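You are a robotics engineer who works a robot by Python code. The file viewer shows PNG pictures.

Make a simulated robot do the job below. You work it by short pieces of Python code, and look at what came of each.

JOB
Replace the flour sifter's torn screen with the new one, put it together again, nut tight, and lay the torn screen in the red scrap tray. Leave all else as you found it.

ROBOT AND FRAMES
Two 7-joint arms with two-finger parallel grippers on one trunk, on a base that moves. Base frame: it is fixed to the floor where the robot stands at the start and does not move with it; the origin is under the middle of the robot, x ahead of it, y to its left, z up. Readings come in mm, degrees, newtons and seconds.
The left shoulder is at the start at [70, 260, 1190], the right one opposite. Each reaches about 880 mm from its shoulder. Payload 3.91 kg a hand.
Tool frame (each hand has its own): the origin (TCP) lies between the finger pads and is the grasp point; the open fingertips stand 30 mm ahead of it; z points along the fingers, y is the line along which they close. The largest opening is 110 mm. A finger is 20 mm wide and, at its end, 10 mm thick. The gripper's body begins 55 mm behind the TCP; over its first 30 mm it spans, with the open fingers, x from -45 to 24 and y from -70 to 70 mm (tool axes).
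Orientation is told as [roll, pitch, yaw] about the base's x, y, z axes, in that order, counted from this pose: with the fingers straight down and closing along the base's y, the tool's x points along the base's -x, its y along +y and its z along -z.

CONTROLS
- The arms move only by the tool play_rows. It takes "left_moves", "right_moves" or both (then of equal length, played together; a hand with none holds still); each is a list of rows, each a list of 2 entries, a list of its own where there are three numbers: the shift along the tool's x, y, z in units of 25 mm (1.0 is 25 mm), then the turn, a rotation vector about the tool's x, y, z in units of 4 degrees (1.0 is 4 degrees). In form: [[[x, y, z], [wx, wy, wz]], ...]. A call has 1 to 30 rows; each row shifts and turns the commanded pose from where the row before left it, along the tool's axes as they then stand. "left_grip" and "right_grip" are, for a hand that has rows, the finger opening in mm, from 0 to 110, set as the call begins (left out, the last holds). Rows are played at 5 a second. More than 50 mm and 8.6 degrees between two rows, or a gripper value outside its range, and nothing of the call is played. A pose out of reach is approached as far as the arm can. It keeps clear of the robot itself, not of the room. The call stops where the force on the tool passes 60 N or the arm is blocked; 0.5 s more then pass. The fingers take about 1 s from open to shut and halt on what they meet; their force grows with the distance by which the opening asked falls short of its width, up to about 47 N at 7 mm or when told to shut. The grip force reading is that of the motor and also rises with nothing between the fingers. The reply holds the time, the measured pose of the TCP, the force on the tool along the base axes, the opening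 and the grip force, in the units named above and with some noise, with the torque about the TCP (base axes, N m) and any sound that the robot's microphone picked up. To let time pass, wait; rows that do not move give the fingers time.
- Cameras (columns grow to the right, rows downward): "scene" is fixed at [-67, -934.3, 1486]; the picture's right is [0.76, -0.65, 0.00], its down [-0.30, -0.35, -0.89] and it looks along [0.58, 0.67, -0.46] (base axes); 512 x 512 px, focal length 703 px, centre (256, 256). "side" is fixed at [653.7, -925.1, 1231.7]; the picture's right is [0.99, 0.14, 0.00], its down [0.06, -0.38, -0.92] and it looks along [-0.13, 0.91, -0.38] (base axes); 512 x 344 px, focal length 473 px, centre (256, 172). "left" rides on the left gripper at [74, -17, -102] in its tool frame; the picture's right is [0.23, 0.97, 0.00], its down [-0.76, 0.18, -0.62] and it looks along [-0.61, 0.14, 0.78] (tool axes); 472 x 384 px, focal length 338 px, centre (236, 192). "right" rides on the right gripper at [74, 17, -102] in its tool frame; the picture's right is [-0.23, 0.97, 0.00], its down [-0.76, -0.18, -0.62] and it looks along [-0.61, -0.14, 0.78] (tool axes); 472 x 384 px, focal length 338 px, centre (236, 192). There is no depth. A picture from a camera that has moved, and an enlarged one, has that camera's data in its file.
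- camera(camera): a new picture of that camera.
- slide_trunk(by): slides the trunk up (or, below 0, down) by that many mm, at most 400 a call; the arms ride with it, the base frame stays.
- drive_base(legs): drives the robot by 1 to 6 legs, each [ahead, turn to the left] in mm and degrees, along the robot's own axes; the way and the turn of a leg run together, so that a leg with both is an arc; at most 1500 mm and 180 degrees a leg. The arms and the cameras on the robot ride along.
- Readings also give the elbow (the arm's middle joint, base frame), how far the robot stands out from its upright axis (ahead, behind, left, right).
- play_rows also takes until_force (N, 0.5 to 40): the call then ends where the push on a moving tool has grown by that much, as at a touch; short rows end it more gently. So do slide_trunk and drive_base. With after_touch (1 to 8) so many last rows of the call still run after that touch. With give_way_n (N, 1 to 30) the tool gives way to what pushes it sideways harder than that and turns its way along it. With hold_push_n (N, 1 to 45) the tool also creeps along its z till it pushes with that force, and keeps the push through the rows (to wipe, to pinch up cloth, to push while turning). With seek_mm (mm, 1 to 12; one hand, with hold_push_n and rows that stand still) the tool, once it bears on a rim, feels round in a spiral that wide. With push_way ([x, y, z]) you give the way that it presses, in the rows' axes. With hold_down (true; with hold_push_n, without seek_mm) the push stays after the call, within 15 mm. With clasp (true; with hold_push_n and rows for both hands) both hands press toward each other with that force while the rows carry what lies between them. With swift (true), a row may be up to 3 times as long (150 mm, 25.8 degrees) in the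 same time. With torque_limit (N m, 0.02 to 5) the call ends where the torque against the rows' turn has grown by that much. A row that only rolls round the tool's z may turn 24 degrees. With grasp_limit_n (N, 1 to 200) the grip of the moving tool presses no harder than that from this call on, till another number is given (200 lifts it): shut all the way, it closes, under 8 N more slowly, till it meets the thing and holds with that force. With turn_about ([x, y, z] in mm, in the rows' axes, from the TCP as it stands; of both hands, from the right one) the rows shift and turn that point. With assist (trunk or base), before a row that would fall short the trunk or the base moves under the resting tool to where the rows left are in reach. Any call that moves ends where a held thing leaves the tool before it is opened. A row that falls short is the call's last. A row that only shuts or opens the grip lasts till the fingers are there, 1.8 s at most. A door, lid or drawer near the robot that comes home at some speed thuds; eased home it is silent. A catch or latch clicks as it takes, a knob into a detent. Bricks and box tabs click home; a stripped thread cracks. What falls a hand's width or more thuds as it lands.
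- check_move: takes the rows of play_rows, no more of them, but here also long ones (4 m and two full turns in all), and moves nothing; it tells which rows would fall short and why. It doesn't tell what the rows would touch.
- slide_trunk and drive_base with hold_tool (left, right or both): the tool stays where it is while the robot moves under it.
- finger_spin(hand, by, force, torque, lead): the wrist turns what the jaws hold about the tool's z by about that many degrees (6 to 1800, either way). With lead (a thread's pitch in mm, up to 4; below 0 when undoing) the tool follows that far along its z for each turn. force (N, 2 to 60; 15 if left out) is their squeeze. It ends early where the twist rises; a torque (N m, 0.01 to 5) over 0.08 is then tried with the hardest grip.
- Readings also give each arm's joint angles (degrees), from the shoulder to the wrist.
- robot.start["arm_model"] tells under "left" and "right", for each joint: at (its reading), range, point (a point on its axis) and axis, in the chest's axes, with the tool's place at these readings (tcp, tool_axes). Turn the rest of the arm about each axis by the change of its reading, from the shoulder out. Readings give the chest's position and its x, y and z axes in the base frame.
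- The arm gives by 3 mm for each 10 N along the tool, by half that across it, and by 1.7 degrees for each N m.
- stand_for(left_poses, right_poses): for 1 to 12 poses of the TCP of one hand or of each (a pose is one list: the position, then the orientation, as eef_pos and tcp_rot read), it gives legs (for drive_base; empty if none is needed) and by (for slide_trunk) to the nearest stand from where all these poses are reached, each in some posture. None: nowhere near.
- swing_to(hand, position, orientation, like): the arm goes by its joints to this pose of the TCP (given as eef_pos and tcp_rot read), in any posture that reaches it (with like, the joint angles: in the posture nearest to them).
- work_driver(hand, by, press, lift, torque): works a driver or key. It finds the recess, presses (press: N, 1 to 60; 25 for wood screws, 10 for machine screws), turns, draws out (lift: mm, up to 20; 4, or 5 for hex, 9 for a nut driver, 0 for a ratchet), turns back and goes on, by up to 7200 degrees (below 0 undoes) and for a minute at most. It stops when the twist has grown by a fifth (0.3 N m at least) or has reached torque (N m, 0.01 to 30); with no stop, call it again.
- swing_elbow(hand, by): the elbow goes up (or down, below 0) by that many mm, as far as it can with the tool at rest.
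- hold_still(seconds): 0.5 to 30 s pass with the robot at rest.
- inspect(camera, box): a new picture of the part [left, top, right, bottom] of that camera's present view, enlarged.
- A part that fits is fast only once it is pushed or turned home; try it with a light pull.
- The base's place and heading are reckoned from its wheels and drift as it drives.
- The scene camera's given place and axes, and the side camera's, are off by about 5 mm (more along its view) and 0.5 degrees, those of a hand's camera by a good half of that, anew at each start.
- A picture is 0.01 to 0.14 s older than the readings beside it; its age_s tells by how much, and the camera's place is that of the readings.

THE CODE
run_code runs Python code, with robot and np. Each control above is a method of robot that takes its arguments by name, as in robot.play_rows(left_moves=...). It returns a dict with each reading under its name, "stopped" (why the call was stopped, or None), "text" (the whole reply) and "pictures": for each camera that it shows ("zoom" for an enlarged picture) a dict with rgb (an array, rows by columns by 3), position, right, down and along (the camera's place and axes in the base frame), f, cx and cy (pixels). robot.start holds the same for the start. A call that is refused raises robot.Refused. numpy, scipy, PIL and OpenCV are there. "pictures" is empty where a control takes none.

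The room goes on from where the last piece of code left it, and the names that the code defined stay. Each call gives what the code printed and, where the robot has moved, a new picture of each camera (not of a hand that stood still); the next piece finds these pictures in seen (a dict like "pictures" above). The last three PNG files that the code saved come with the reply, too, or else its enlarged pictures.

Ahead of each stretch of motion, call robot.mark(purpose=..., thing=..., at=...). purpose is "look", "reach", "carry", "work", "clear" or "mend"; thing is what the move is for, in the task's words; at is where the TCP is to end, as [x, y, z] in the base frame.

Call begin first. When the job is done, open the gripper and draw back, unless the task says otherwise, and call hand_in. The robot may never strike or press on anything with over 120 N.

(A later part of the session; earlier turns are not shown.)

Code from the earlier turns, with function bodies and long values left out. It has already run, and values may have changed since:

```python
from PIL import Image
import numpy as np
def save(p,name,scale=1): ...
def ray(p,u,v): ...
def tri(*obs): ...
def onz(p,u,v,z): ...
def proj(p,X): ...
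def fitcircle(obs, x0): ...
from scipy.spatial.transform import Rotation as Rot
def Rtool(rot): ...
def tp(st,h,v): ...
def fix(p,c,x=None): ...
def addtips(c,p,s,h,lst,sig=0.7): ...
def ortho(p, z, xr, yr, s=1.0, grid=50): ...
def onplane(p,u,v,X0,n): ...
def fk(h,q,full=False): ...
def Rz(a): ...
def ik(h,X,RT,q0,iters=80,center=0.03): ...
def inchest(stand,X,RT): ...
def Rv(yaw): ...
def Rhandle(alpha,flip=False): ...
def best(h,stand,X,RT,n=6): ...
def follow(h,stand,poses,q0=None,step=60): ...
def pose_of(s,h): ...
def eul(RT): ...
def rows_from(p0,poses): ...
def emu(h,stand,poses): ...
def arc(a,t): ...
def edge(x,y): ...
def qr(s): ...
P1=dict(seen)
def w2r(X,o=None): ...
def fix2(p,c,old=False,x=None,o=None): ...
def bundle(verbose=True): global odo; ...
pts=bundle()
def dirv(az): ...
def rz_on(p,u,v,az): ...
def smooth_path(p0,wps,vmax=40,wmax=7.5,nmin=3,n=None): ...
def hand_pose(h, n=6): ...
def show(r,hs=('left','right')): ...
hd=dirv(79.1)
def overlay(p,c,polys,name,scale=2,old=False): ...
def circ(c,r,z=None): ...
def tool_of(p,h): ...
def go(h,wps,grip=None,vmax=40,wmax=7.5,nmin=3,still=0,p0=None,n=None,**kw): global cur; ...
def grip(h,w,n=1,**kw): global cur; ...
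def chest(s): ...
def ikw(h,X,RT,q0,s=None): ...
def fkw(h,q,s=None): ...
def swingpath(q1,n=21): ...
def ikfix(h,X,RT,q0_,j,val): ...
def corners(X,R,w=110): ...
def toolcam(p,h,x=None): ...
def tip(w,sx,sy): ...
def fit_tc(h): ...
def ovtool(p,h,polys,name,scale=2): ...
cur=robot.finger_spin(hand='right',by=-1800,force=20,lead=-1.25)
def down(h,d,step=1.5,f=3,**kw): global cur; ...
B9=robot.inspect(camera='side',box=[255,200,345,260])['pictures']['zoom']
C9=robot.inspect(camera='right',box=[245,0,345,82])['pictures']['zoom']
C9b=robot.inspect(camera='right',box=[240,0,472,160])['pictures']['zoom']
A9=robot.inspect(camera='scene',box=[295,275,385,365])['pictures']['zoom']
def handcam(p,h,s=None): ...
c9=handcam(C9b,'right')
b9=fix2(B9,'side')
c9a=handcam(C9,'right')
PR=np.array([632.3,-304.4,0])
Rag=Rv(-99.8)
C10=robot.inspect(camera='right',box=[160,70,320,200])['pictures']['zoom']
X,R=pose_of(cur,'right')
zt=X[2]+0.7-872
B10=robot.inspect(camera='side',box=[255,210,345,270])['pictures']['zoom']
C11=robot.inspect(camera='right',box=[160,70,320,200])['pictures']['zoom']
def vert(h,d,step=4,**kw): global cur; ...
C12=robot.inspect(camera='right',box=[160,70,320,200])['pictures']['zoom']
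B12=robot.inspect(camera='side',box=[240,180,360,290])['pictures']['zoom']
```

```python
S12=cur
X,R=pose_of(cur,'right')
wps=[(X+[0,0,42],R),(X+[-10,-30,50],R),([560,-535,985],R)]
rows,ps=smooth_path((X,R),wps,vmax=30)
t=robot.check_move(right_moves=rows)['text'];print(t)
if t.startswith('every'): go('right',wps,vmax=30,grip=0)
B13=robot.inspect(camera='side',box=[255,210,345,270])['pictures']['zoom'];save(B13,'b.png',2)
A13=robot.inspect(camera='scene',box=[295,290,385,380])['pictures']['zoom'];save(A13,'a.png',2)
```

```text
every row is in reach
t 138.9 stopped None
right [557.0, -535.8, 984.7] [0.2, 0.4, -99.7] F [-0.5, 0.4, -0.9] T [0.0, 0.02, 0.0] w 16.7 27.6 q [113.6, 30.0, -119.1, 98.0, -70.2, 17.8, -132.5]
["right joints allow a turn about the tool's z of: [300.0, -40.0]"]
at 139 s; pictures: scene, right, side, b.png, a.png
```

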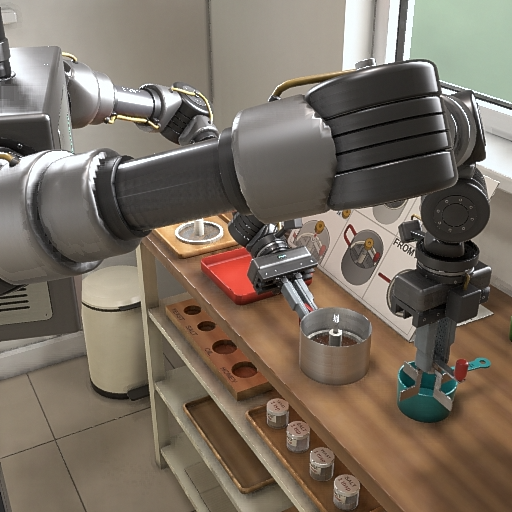

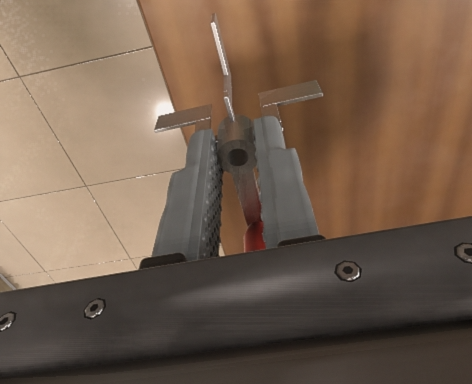

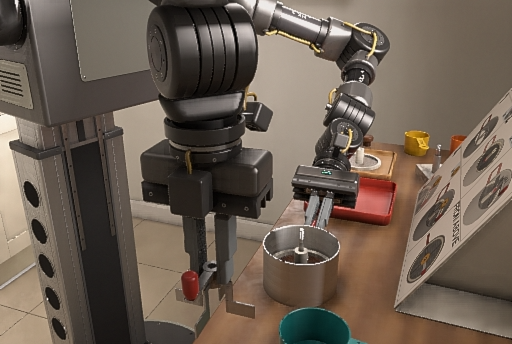

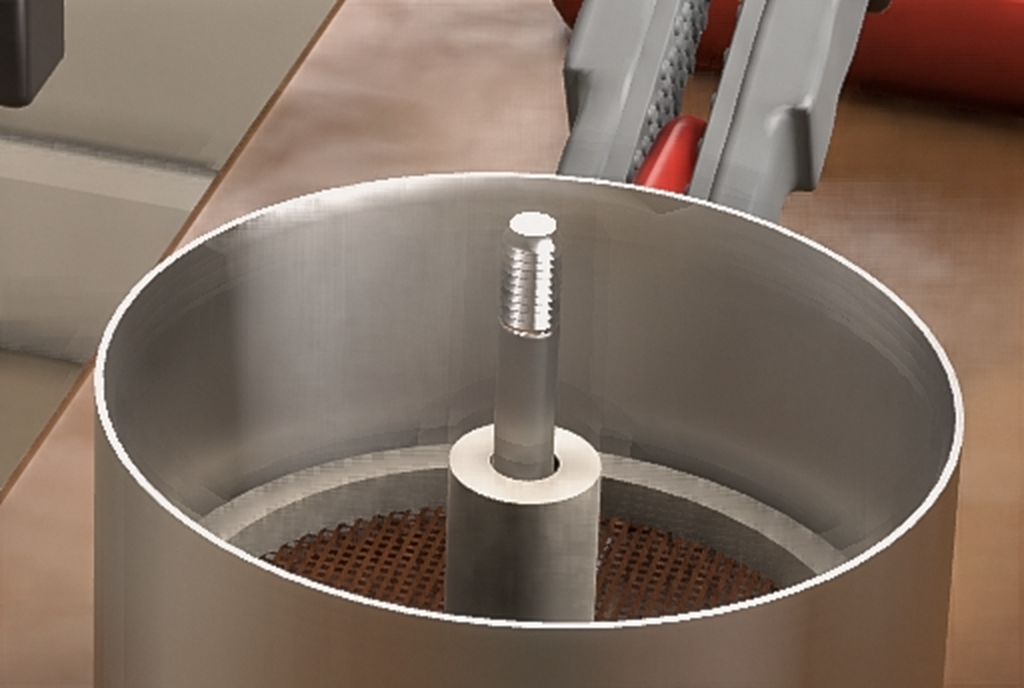

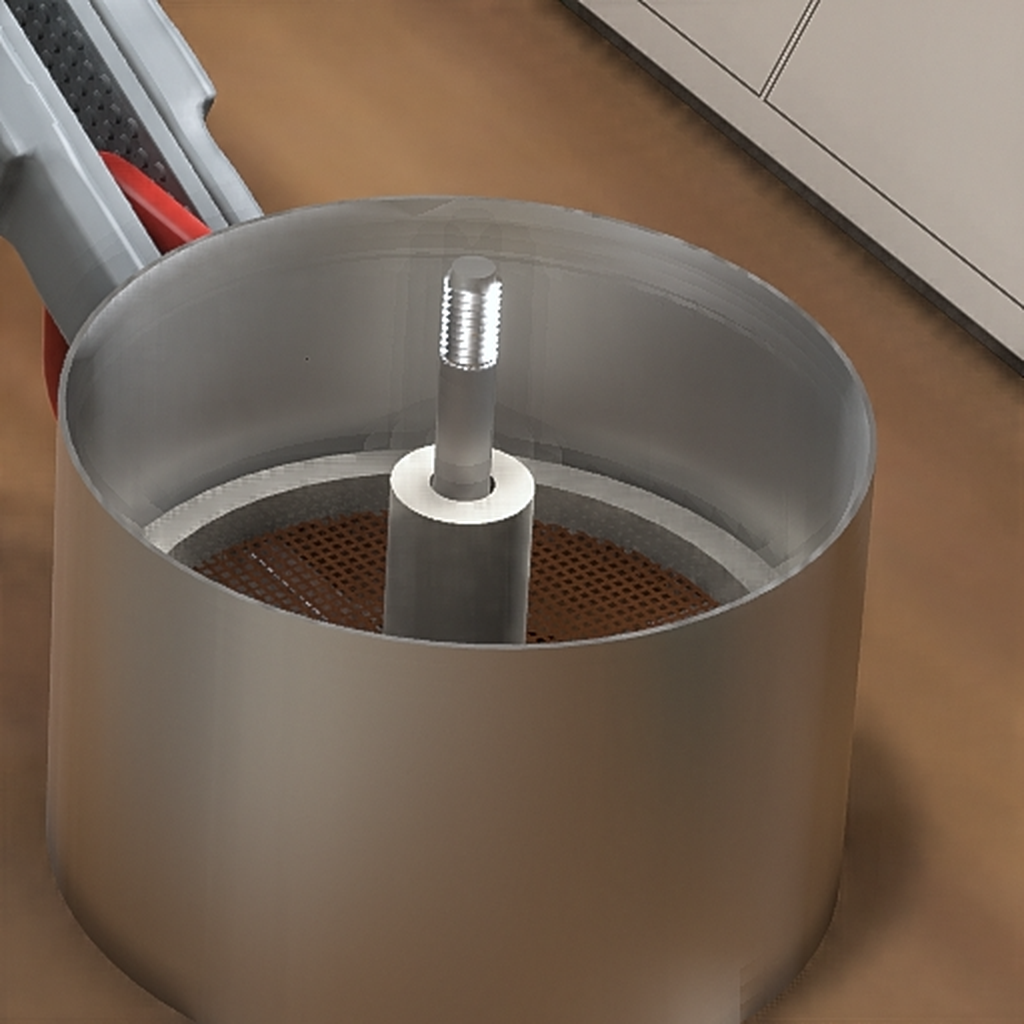

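```python
a13,b13=fix2(A13,'scene'),fix2(B13,'side')
PT,_=tri((a13,473/2,268/2),(b13,533/2,223/2));ST,_=tri((a13,463/2,484/2),(b13,525/2,462/2));print(PT,ST)
Xh_m,Rh_m=pose_of(cur,'left')
PL=np.array([PT[0]+0.5,PT[1],0]);RL=Rv(45)
def slerp(Ra_,Rb_,t): return Rot.from_rotvec(Rot.from_matrix(Rb_@Ra_.T).as_rotvec()*t).as_matrix()@Ra_
wps=[(PL+105*hd+[0,0,890],slerp(Rh_m,RL,0.12)),(PL+62*hd+[0,0,928],slerp(Rh_m,RL,0.55)),(PL+[0,0,930],RL),(PL+[0,0,900],RL)]
rows,ps=smooth_path((Xh_m,Rh_m),wps,vmax=25)
print(len(rows),robot.check_move(left_moves=rows)['text'])
for X,R in ps:
    c=corners(X,R,34)[:4];rr=np.hypot(*(c[:,:2]-PL[:2]).T);print(X,'tips r',rr.round(),'z',c[:,2].round())
```

```text
[ 631.68 -305.23  886.33] [ 631.76 -305.47  850.65]
16 every row is in reach
[ 650.96 -211.65  856.76] tips r [78. 78. 70. 69.] z [835. 835. 853. 853.]
[ 651.57 -206.54  870.47] tips r [83. 84. 74. 75.] z [848. 847. 865. 865.]
[ 652.03 -202.17  888.63] tips r [87. 91. 77. 81.] z [865. 863. 882. 880.]
[ 651.6  -204.38  900.17] tips r [86. 92. 74. 81.] z [875. 873. 891. 889.]
[ 650.27 -211.3   910.46] tips r [80. 89. 67. 77.] z [885. 881. 899. 896.]
[ 648.36 -221.21  918.93] tips r [72. 83. 57. 71.] z [892. 888. 905. 901.]
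[ 646.21 -232.41  924.96] tips r [63. 76. 47. 64.] z [897. 893. 909. 904.]
[ 644.13 -243.2   927.89] tips r [55. 70. 37. 58.] z [899. 895. 909. 905.]
[ 641.87 -254.93  928.6 ] tips r [46. 62. 28. 51.] z [899. 895. 907. 903.]
[ 639.   -269.85  929.16] tips r [36. 53. 19. 43.] z [899. 896. 905. 901.]
[ 636.06 -285.08  929.58] tips r [29. 43. 18. 36.] z [900. 897. 903. 900.]
[ 633.64 -297.66  929.86] tips r [28. 34. 24. 31.] z [900. 899. 901. 900.]
[ 632.3  -304.65  929.99] tips r [29. 29. 28. 29.] z [900. 900. 900. 900.]
[ 632.18 -305.23  921.43] tips r [29. 29. 29. 29.] z [891. 891. 891. 891.]
[ 632.18 -305.23  905.32] tips r [29. 29. 29. 29.] z [875. 875. 875. 875.]
[ 632.18 -305.23  900.  ] tips r [29. 29. 29. 29.] z [870. 870. 870. 870.]
at 139 s; pictures: scene, side
```

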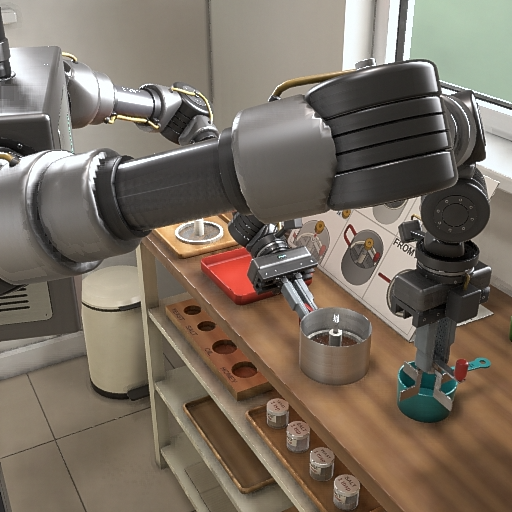

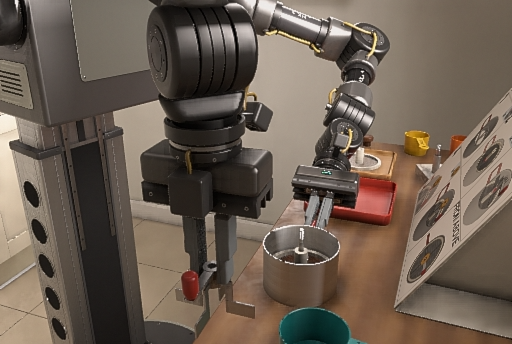

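```python
robot.mark(purpose='reach',thing='torn screen',at=[632,-305,861])
grip('left',34)
go('left',wps,vmax=25,p0=(Xh_m,Rh_m),still=1)
S14=cur
L14=robot.inspect(camera='left',box=[140,40,340,203])['pictures']['zoom']
X,R=pose_of(cur,'left');zt=X[2]-850.6
ovtool(L14,'left',[circ([0,0,zt],10),[[0,0,zt]],[[0,0,zt-35.7]]]+[[tip(34,a,b)] for a in(-1,1) for b in(-1,1)],'c.png')
B14=robot.inspect(camera='side',box=[255,210,345,270])['pictures']['zoom']
tips=[[X+R@tip(34,a,b)] for a in(-1,1) for b in(-1,1)]
overlay(B14,'side',tips+[[PT]],'b.png')
A14=robot.inspect(camera='scene',box=[295,290,385,380])['pictures']['zoom'];overlay(A14,'scene',tips+[[PT]],'a.png')
```

```text
t 139.6 stopped None
left [650.9, -213.6, 851.8] [0.6, 64.8, 79.8] F [0.5, 0.0, -0.7] T [-0.02, -0.01, -0.01] w 33.8 0.1 q [66.6, 44.0, -106.5, 111.7, -0.7, -4.2, -118.1]
["left joints allow a turn about the tool's z of: [60.0, -300.0]"]
t 143.3 stopped None
left [631.4, -305.6, 900.3] [0.3, -0.1, 44.9] F [-0.3, -0.2, 0.3] T [0.02, 0.0, 0.0] w 33.8 0.0 q [104.2, -7.0, -118.7, 85.9, -60.7, 16.3, -103.5]
["left joints allow a turn about the tool's z of: [80.0, -280.0]"]
at 143 s; pictures: scene, left, side, c.png, b.png, a.png
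```

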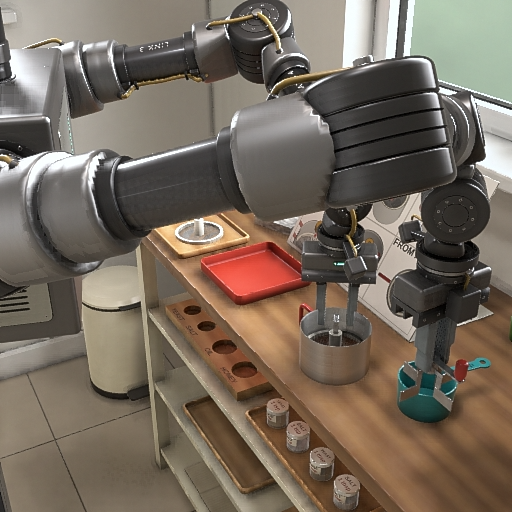

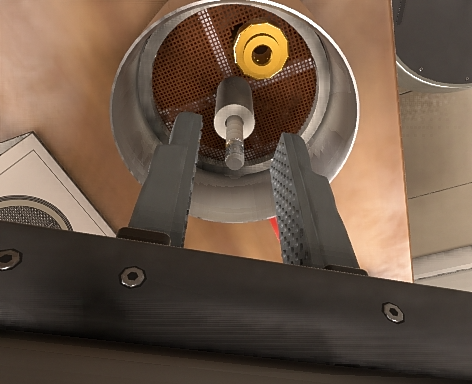

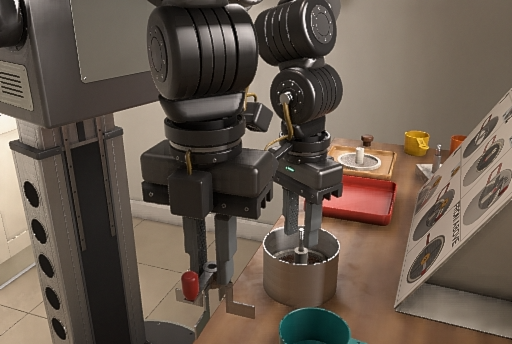

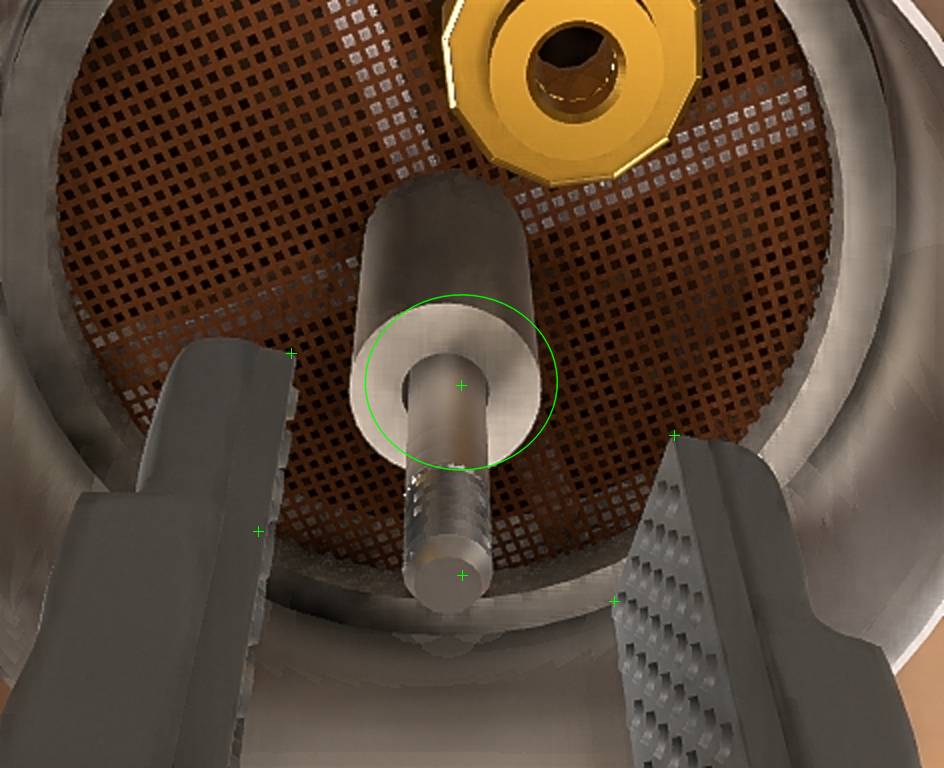

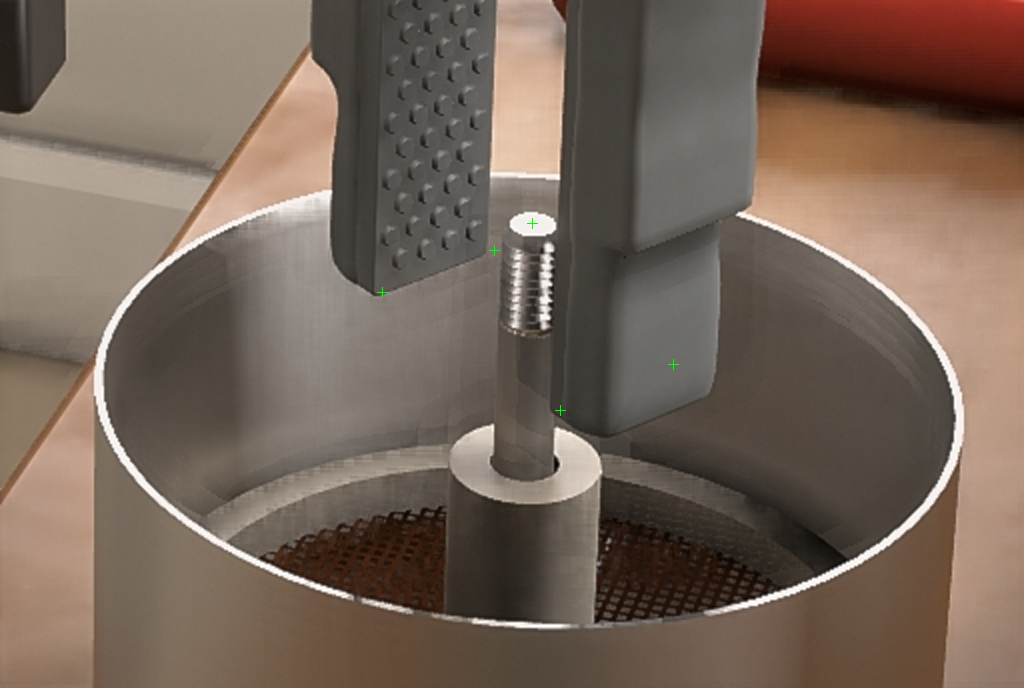

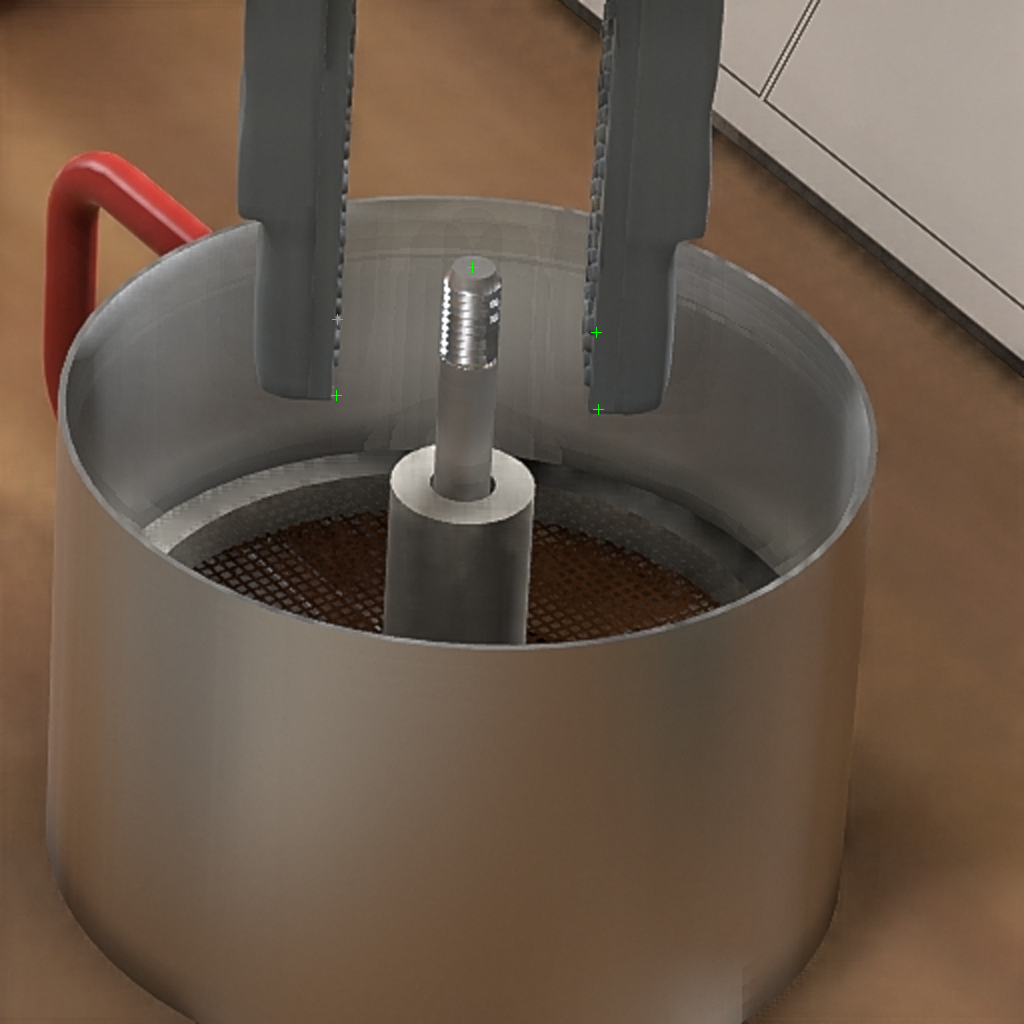

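```python
X,R=pose_of(cur,'left');print(onz(toolcam(L14,'left'),445/2,390/2,X[2]-850.6),onz(toolcam(L14,'left'),448/2,583/2,X[2]-886.3))
go('left',[(np.r_[X[:2]+[1.2,-0.4],860],RL)],vmax=14,grip=30,still=1)
L15=robot.inspect(camera='left',box=[140,70,340,233])['pictures']['zoom']
X,R=pose_of(cur,'left');zt=X[2]-850.6
ovtool(L15,'left',[circ([0,0,zt],10),[[0,0,zt]],[[0,0,zt-35.7]]],'c.png')
```

```text
[-0.87 -1.54 49.7 ] [-1.05 -1.04 14.  ]
t 144.6 stopped None
left [631.2, -305.9, 858.2] [-0.3, 0.3, 44.9] F [0.0, 0.2, -0.2] T [0.01, 0.0, 0.03] w 29.9 0.1 q [99.5, -7.6, -121.1, 83.7, -58.2, 12.5, -104.6]
["left joints allow a turn about the tool's z of: [80.0, -280.0]"]
at 145 s; pictures: scene, left, side, c.png
```

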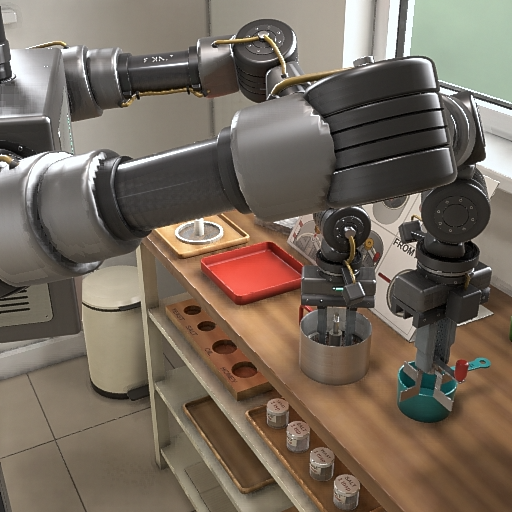

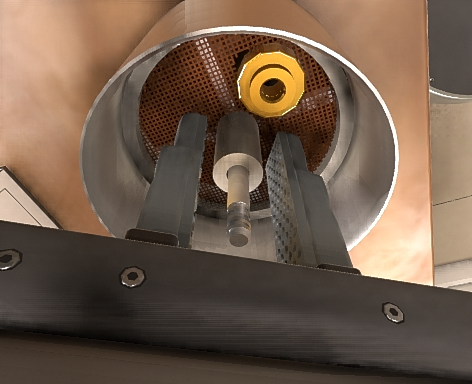

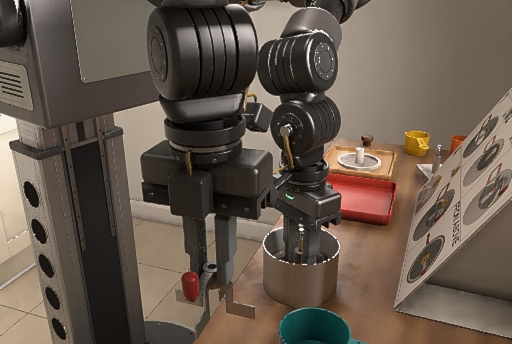

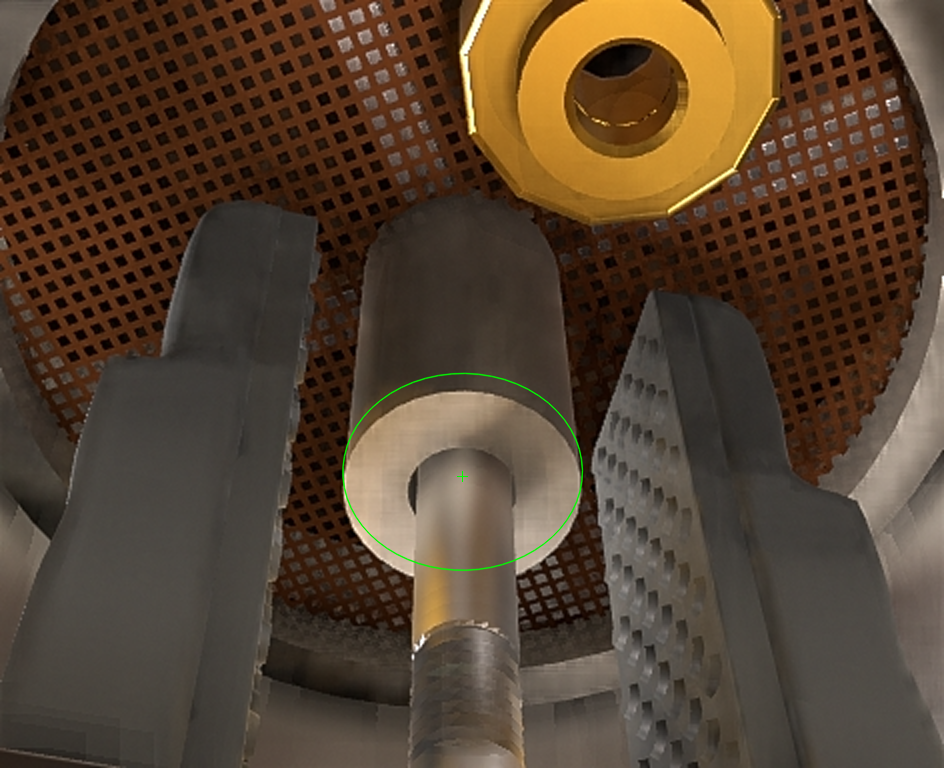

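```python
grip('left',0,grasp_limit_n=32)
Xsc,Rsc=pose_of(cur,'left')
L16=robot.inspect(camera='left',box=[100,20,400,264])['pictures']['zoom']
robot.mark(purpose='carry',thing='torn screen',at=[712,8,842])
if 17<cur['left_grip_width']<22:
    vert('left',88,4,until_force=7,left_grip=0)
L17=robot.inspect(camera='left',box=[100,20,400,264])['pictures']['zoom']
Image.fromarray(np.hstack([L16['rgb'],L17['rgb']]).astype(np.uint8)).resize((1416,576),Image.LANCZOS).save('c.png')
B17=robot.inspect(camera='side',box=[240,170,375,310])['pictures']['zoom'];save(B17,'b.png',2)
A17=robot.inspect(camera='scene',box=[275,265,395,385])['pictures']['zoom'];save(A17,'a.png',2)
```

```text
t 145.6 stopped None
left [632.1, -305.3, 857.7] [-0.2, 0.3, 44.9] F [-0.7, 0.1, 0.0] T [0.02, 0.0, -0.03] w 18.6 31.2 q [99.5, -7.6, -121.2, 83.6, -58.2, 12.7, -104.8]
["left joints allow a turn about the tool's z of: [80.0, -280.0]"]
t 150.4 stopped None
left [632.7, -304.8, 948.3] [-0.3, 0.3, 44.9] F [0.5, 0.2, -0.6] T [0.01, -0.01, -0.03] w 18.6 31.0 q [109.1, -5.2, -115.3, 88.1, -63.1, 19.7, -103.1]
["left joints allow a turn about the tool's z of: [80.0, -280.0]"]
at 150 s; pictures: scene, left, side, c.png, b.png, a.png
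```

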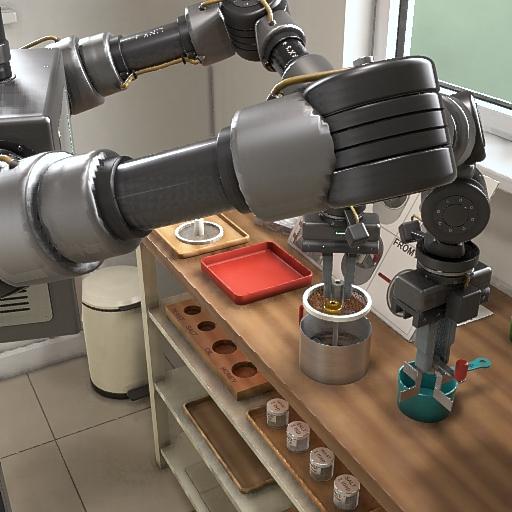

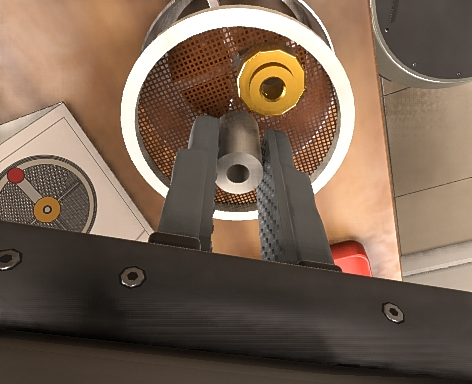

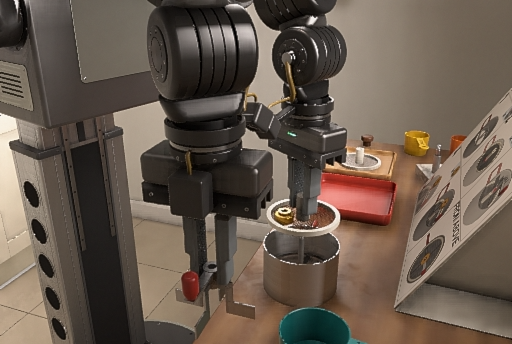

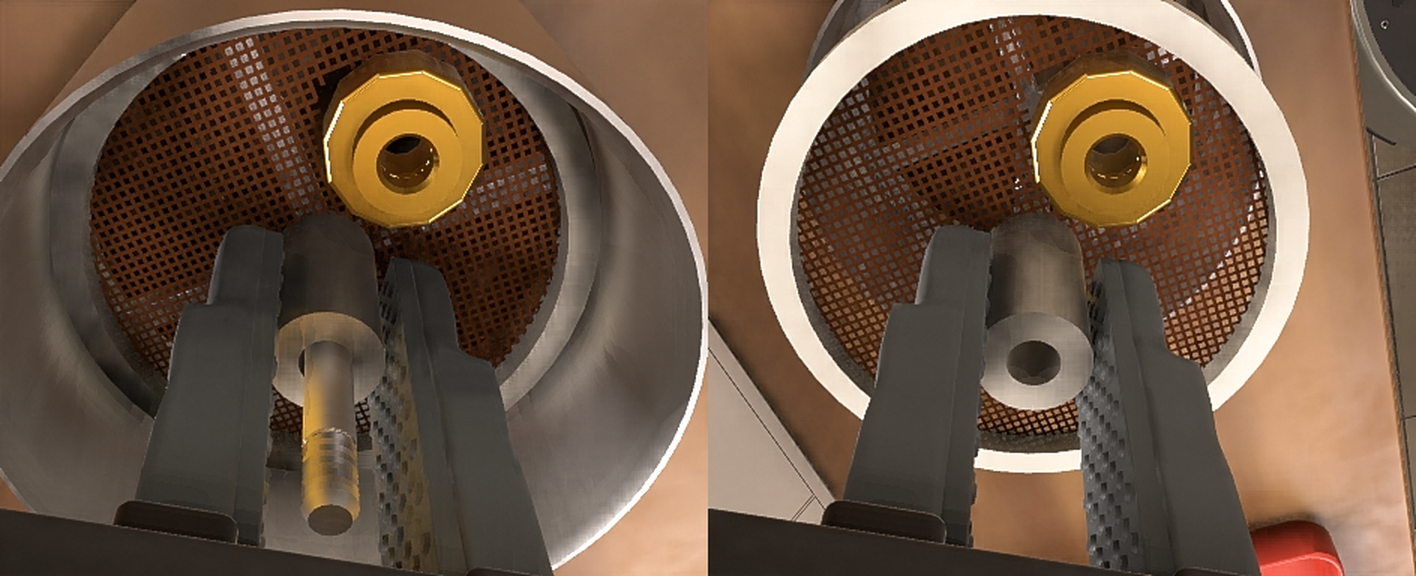

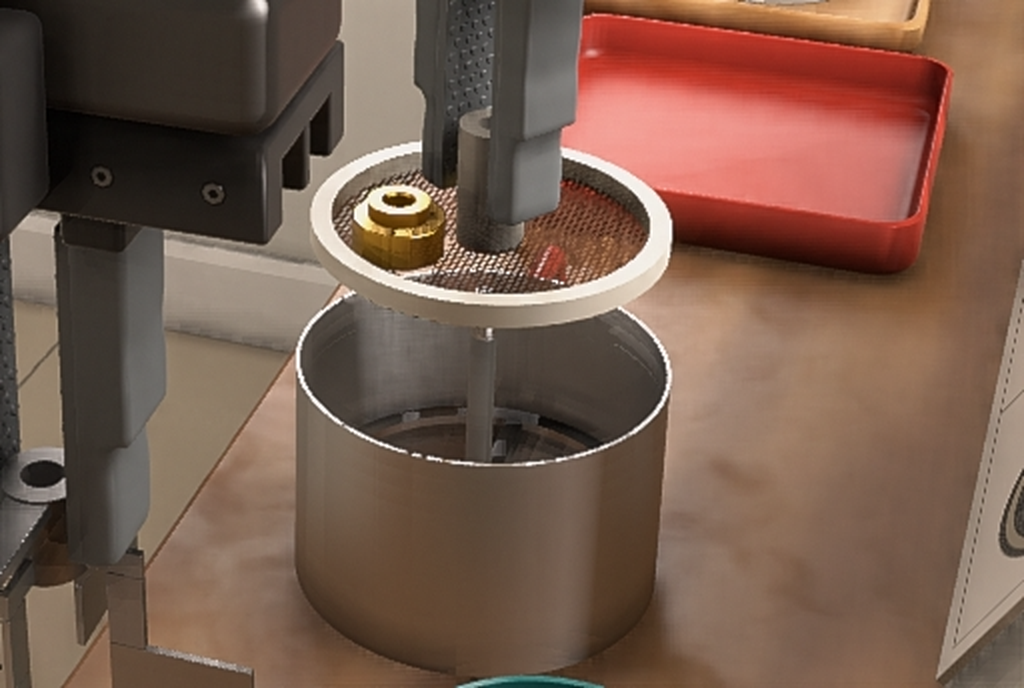

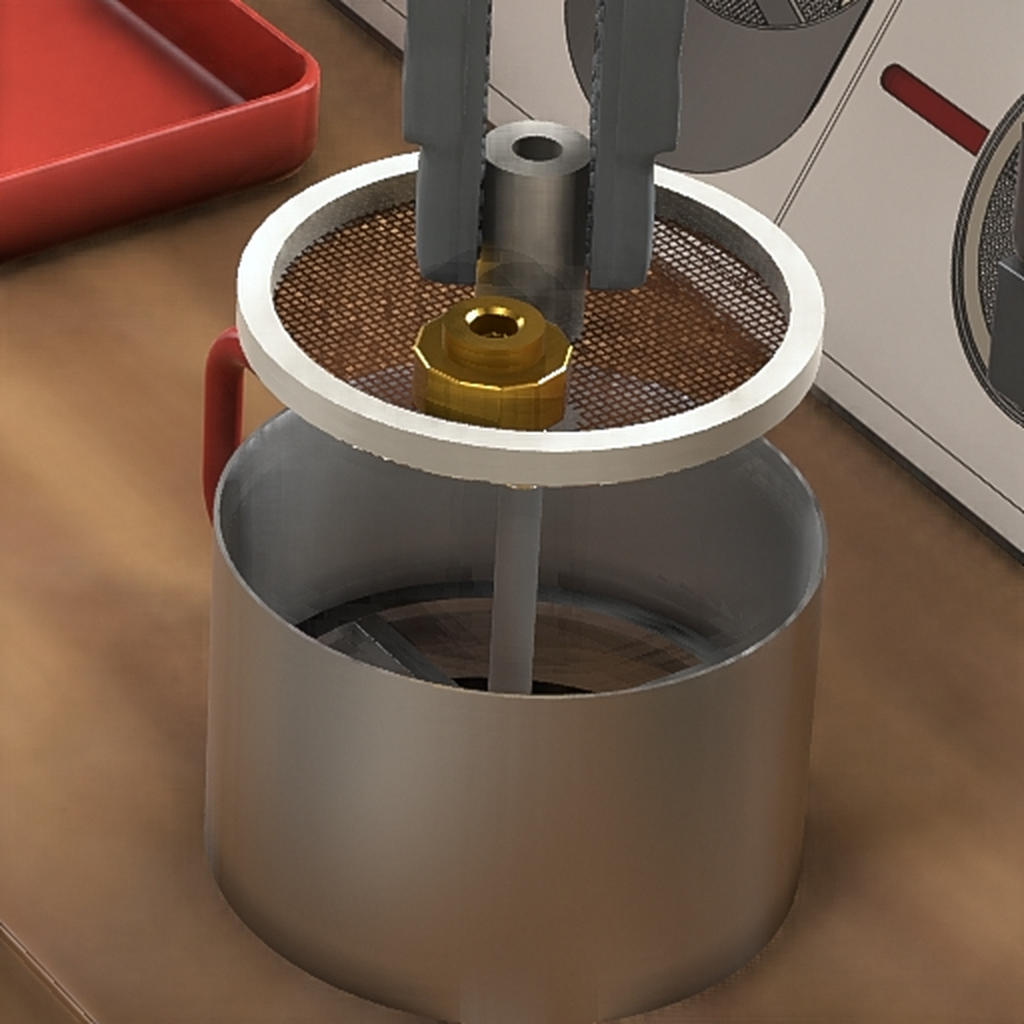

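```python
A18=robot.inspect(camera='scene',box=[190,215,325,350])['pictures']['zoom'];B18=robot.inspect(camera='side',box=[290,140,420,227])['pictures']['zoom']
sc1,sd1=fix2(P1['scene'],'scene'),fix2(P1['side'],'side')
c=[tri((sc1,201.5,260),(sd1,320.5,173.5)),tri((sc1,267,243),(sd1,395,183)),tri((sc1,240,298),(sd1,305,203))]
for x in c:print(x)
TC=(c[1][0]+c[2][0])/2;print('centre',TC,np.linalg.norm(c[0][0]-c[1][0]),np.linalg.norm(c[0][0]-c[2][0]))
Image.fromarray(ortho(fix2(P1['scene'],'scene'),TC[2],(580,860),(-150,330),2)).save('m.png')
l17=toolcam(L17,'left')
print(fitcircle([(l17,[(u/1.5,v/1.5) for u,v in[(49,215),(601,215),(326,472),(100,75),(550,75),(140,400),(520,385)]])],[0,0,38,53]))
print('sleeve top',onz(l17,326/1.5,362/1.5,7.5))
```

```text
(array([645.19,  80.58, 816.56]), [0.7270856507386143, 0.7270856507385445])
(array([807.81,  70.41, 806.67]), [1.2080641097703437, 1.2080641097700586])
(array([620.8 , -73.5 , 812.94]), [2.0530918107317206, 2.053091810731821])
centre [714.3   -1.55 809.8 ] 163.232152301041 156.0374601409508
(array([  74.43,  -18.08, -101.77,    0.  ]), array([-0., -0.,  0., -0., -0., -0., -0.]))
sleeve top [-0.96  0.28  7.5 ]
at 150 s; pictures: m.png
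```

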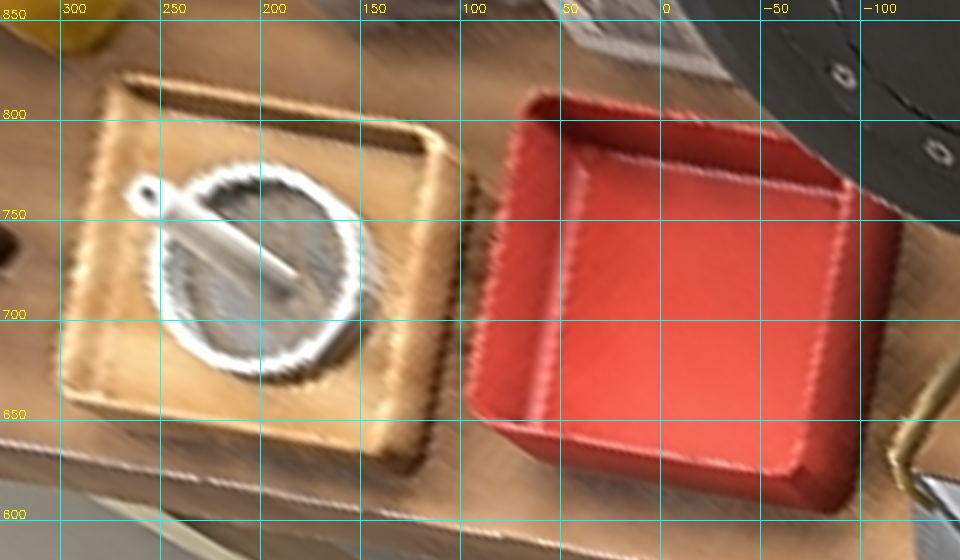

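```python
X,R=pose_of(cur,'left');R65=Rz(20)@R
robot.mark(purpose='carry',thing='torn screen',at=[715,-1,840])
wps=[(X+[10,45,4],Rz(3)@R),([705,-45,915],Rz(18)@R),([715,-1,880],R65),([715,-1,849],R65)]
rows,ps=smooth_path((X,R),wps,vmax=26)
t=robot.check_move(left_moves=rows)['text'];print(t,len(rows))
if t.startswith('every'):
    go('left',wps,vmax=26,grip=0)
    if cur['stopped'] is None: down('left',16,1.5,3)
A19=robot.inspect(camera='scene',box=[190,215,325,350])['pictures']['zoom'];B19=robot.inspect(camera='side',box=[290,140,420,227])['pictures']['zoom']
```

```text
every row is in reach 16
t 154.2 stopped None
left [713.5, -0.6, 848.2] [-0.3, 0.2, 65.1] F [0.4, 0.5, 0.1] T [0.01, 0.0, -0.01] w 18.6 31.3 q [99.8, 40.5, -124.3, 120.1, -61.7, -7.2, -101.2]
["left joints allow a turn about the tool's z of: [70.0, -270.0]"]
t 156.6 stopped stopped in row 9 (left hand): the force on the tool changed by as much as was asked; the commanded pose now lies on the row's line, as far along as the tool got
left [714.7, -1.1, 839.3] [-0.2, 0.3, 65.1] F [0.3, -0.4, -0.1] T [0.02, 0.07, -0.01] w 18.6 30.8 q [98.5, 40.3, -124.4, 118.9, -61.0, -7.9, -102.2]
["left joints allow a turn about the tool's z of: [70.0, -270.0]", "stopped in row 9 (left hand): the force on the tool changed by as much as was asked; the commanded pose now lies on the row's line, as far along as the tool got"]
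at 157 s; pictures: scene, left, side, 132_zoom.png, 133_zoom.png
```

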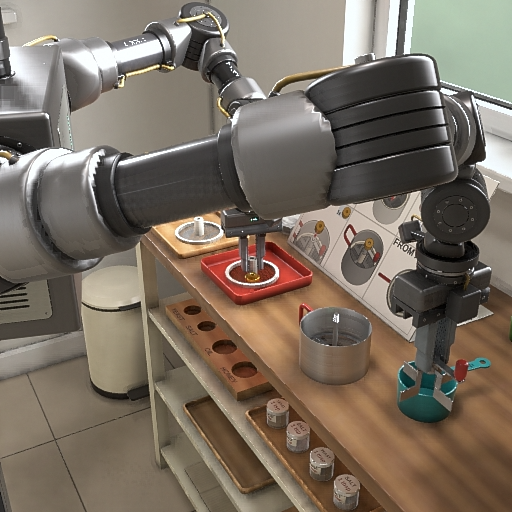

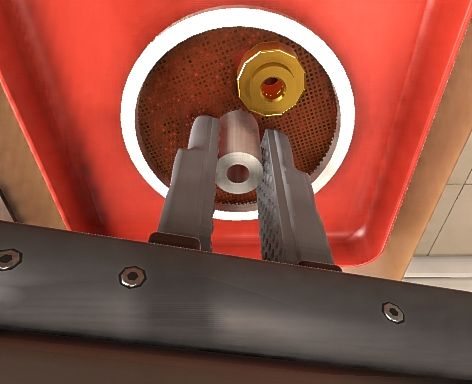

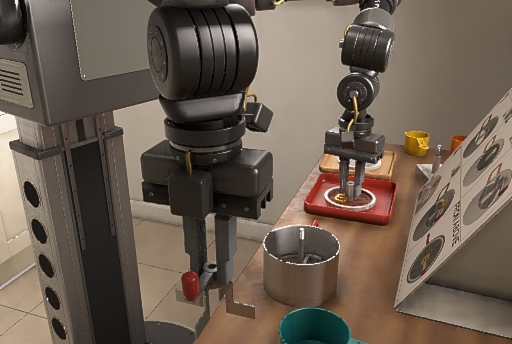

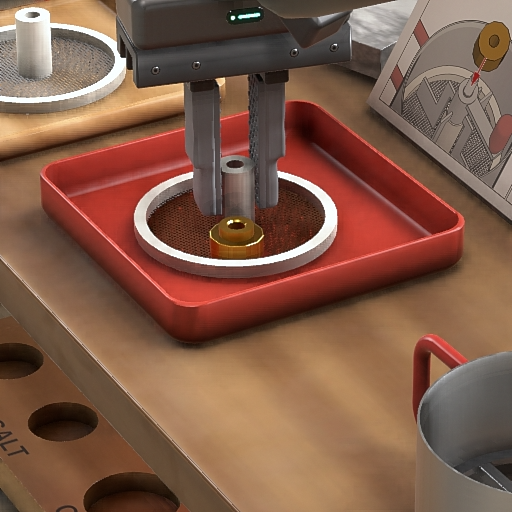

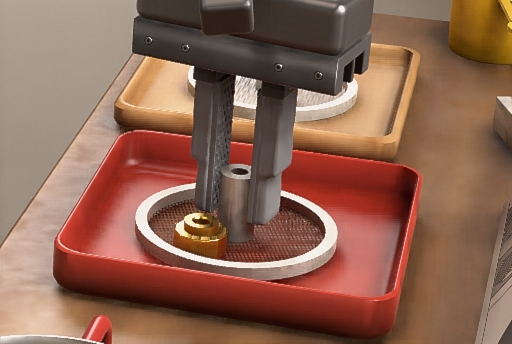

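```python
Xtr,Rtr=pose_of(cur,'left');L19=seen['left']
robot.mark(purpose='clear',thing='torn screen',at=[715,-1,885])
grip('left',34)
robot.mark(purpose='reach',thing='new screen',at=[735.5,215.6,840])
NSC=np.array([735.8,215.6,0])
wps=[(Xtr+[0,0,36],Rtr),(Xtr+[3,35,56],Rtr),(NSC+[-2,-25,892],Rtr),(NSC+[0,0,872],Rtr)]
rows,ps=smooth_path((Xtr,Rtr),wps,vmax=32)
t=robot.check_move(left_moves=rows+rows_from((wps[-1][0],Rtr),[(NSC+[0,0,838],Rtr)]))['text'];print(t,len(rows))
if t.startswith('every'): go('left',wps,vmax=32,p0=(Xtr,Rtr),still=1)
L20=robot.inspect(camera='left',box=[140,40,340,203])['pictures']['zoom']
X,R=pose_of(cur,'left');zt=X[2]-832
ovtool(L20,'left',[circ([0,0,zt],10),[[0,0,zt]]],'c.png')
B20=robot.inspect(camera='side',box=[315,125,405,185])['pictures']['zoom'];overlay(B20,'side',[[X+R@tip(34,a,b)] for a in(-1,1) for b in(-1,1)]+[[pts['sleeve']]],'b.png')
```

```text
t 157.1 stopped None
left [714.9, -1.2, 839.1] [-0.2, 0.3, 65.1] F [0.0, -0.1, 0.0] T [-0.03, 0.01, -0.01] w 33.8 0.1 q [98.4, 40.3, -124.4, 118.9, -61.0, -7.8, -102.2]
["left joints allow a turn about the tool's z of: [70.0, -270.0]"]
every row is in reach 11
t 159.8 stopped None
left [734.5, 218.8, 870.7] [-0.2, 0.3, 65.1] F [0.9, -0.8, -1.1] T [0.01, 0.05, 0.0] w 33.8 0.0 q [111.3, 78.0, -129.1, 121.5, -71.8, -5.6, -135.7]
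["left joints allow a turn about the tool's z of: [30.0, -300.0]"]
at 160 s; pictures: scene, left, side, c.png, b.png
```

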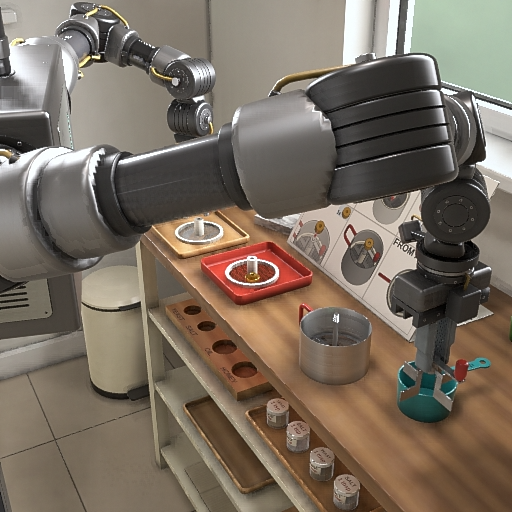

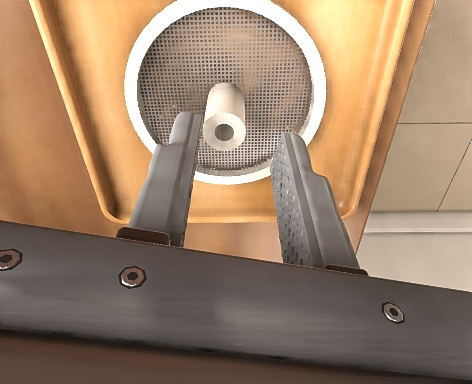

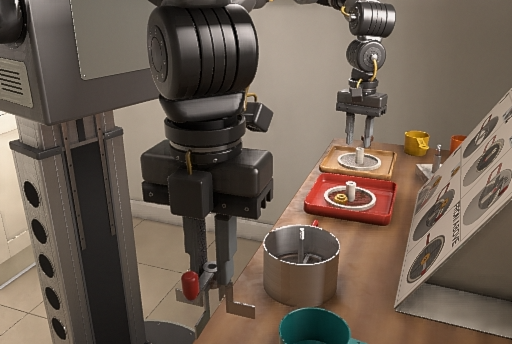

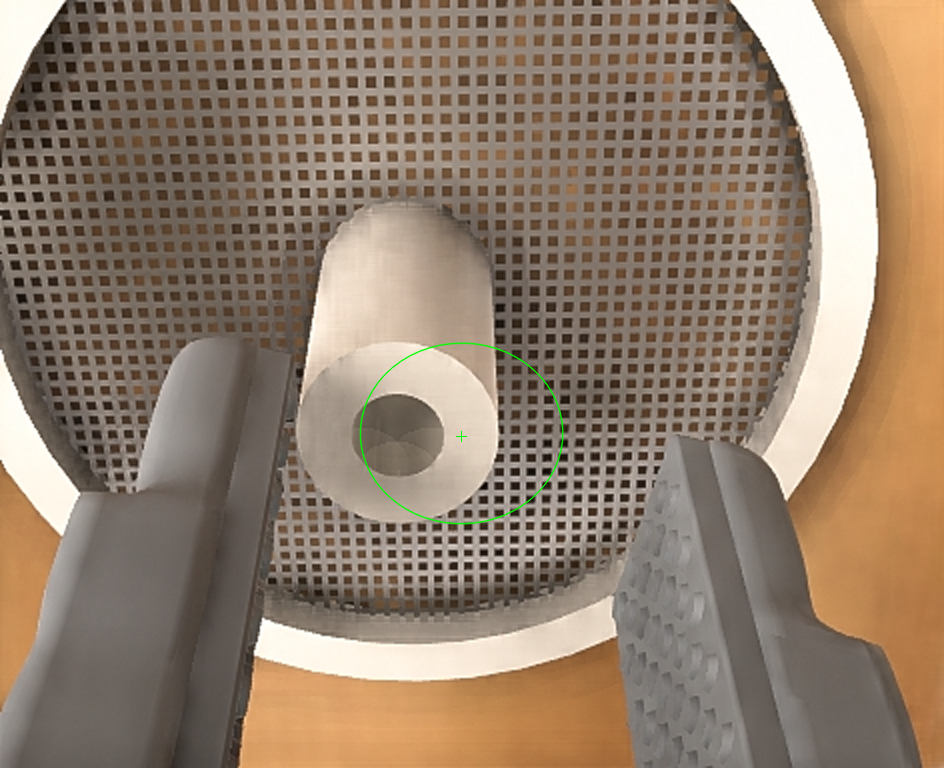

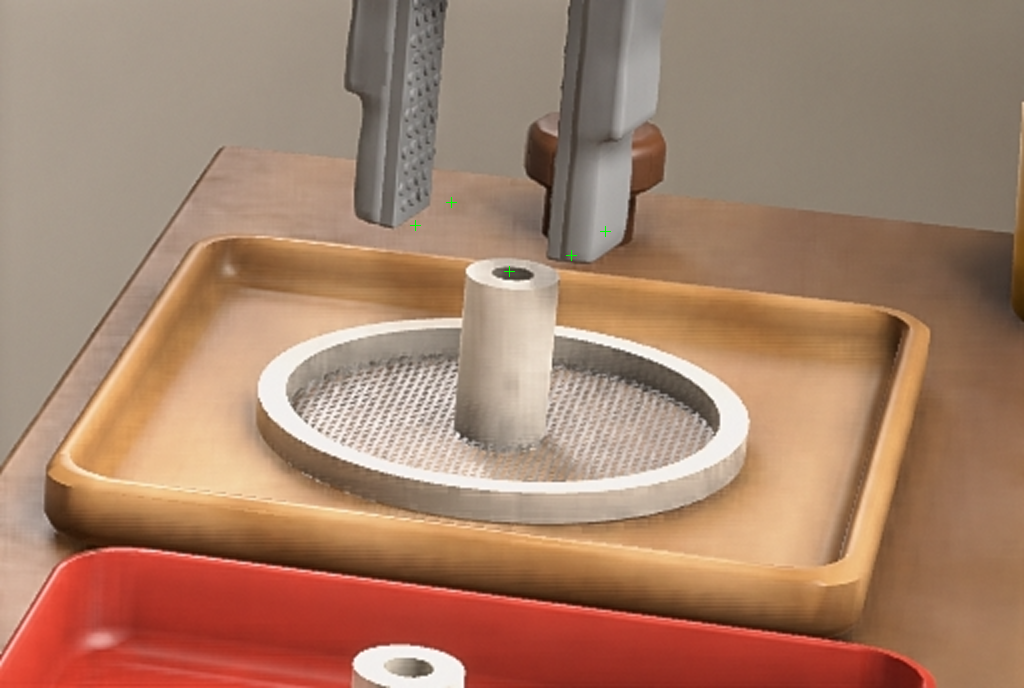

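```python
X,R=pose_of(cur,'left');d=onz(toolcam(L20,'left'),398/2,435/2,X[2]-831.8);print(d)
tgt=X+R@d;print(tgt)
go('left',[(np.r_[tgt[:2],X[2]-9],R),(np.r_[tgt[:2],839.5],R)],vmax=12,still=1)
L21=robot.inspect(camera='left',box=[100,20,400,264])['pictures']['zoom']
X,R=pose_of(cur,'left');zt=X[2]-831.8
ovtool(L21,'left',[circ([0,0,zt],10),[[0,0,zt]],circ([0,0,zt+30],53)],'c.png')
```

```text
[-1.33 -6.15 38.9 ]
[740.67 217.18 831.82]
t 161.0 stopped None
left [742.0, 214.9, 838.5] [-0.2, 0.3, 65.1] F [-0.6, 0.9, -0.2] T [0.03, 0.0, 0.0] w 33.8 0.0 q [104.6, 76.3, -128.1, 117.9, -66.8, -7.8, -137.9]
["left joints allow a turn about the tool's z of: [30.0, -310.0]"]
at 161 s; pictures: scene, left, side, c.png
```

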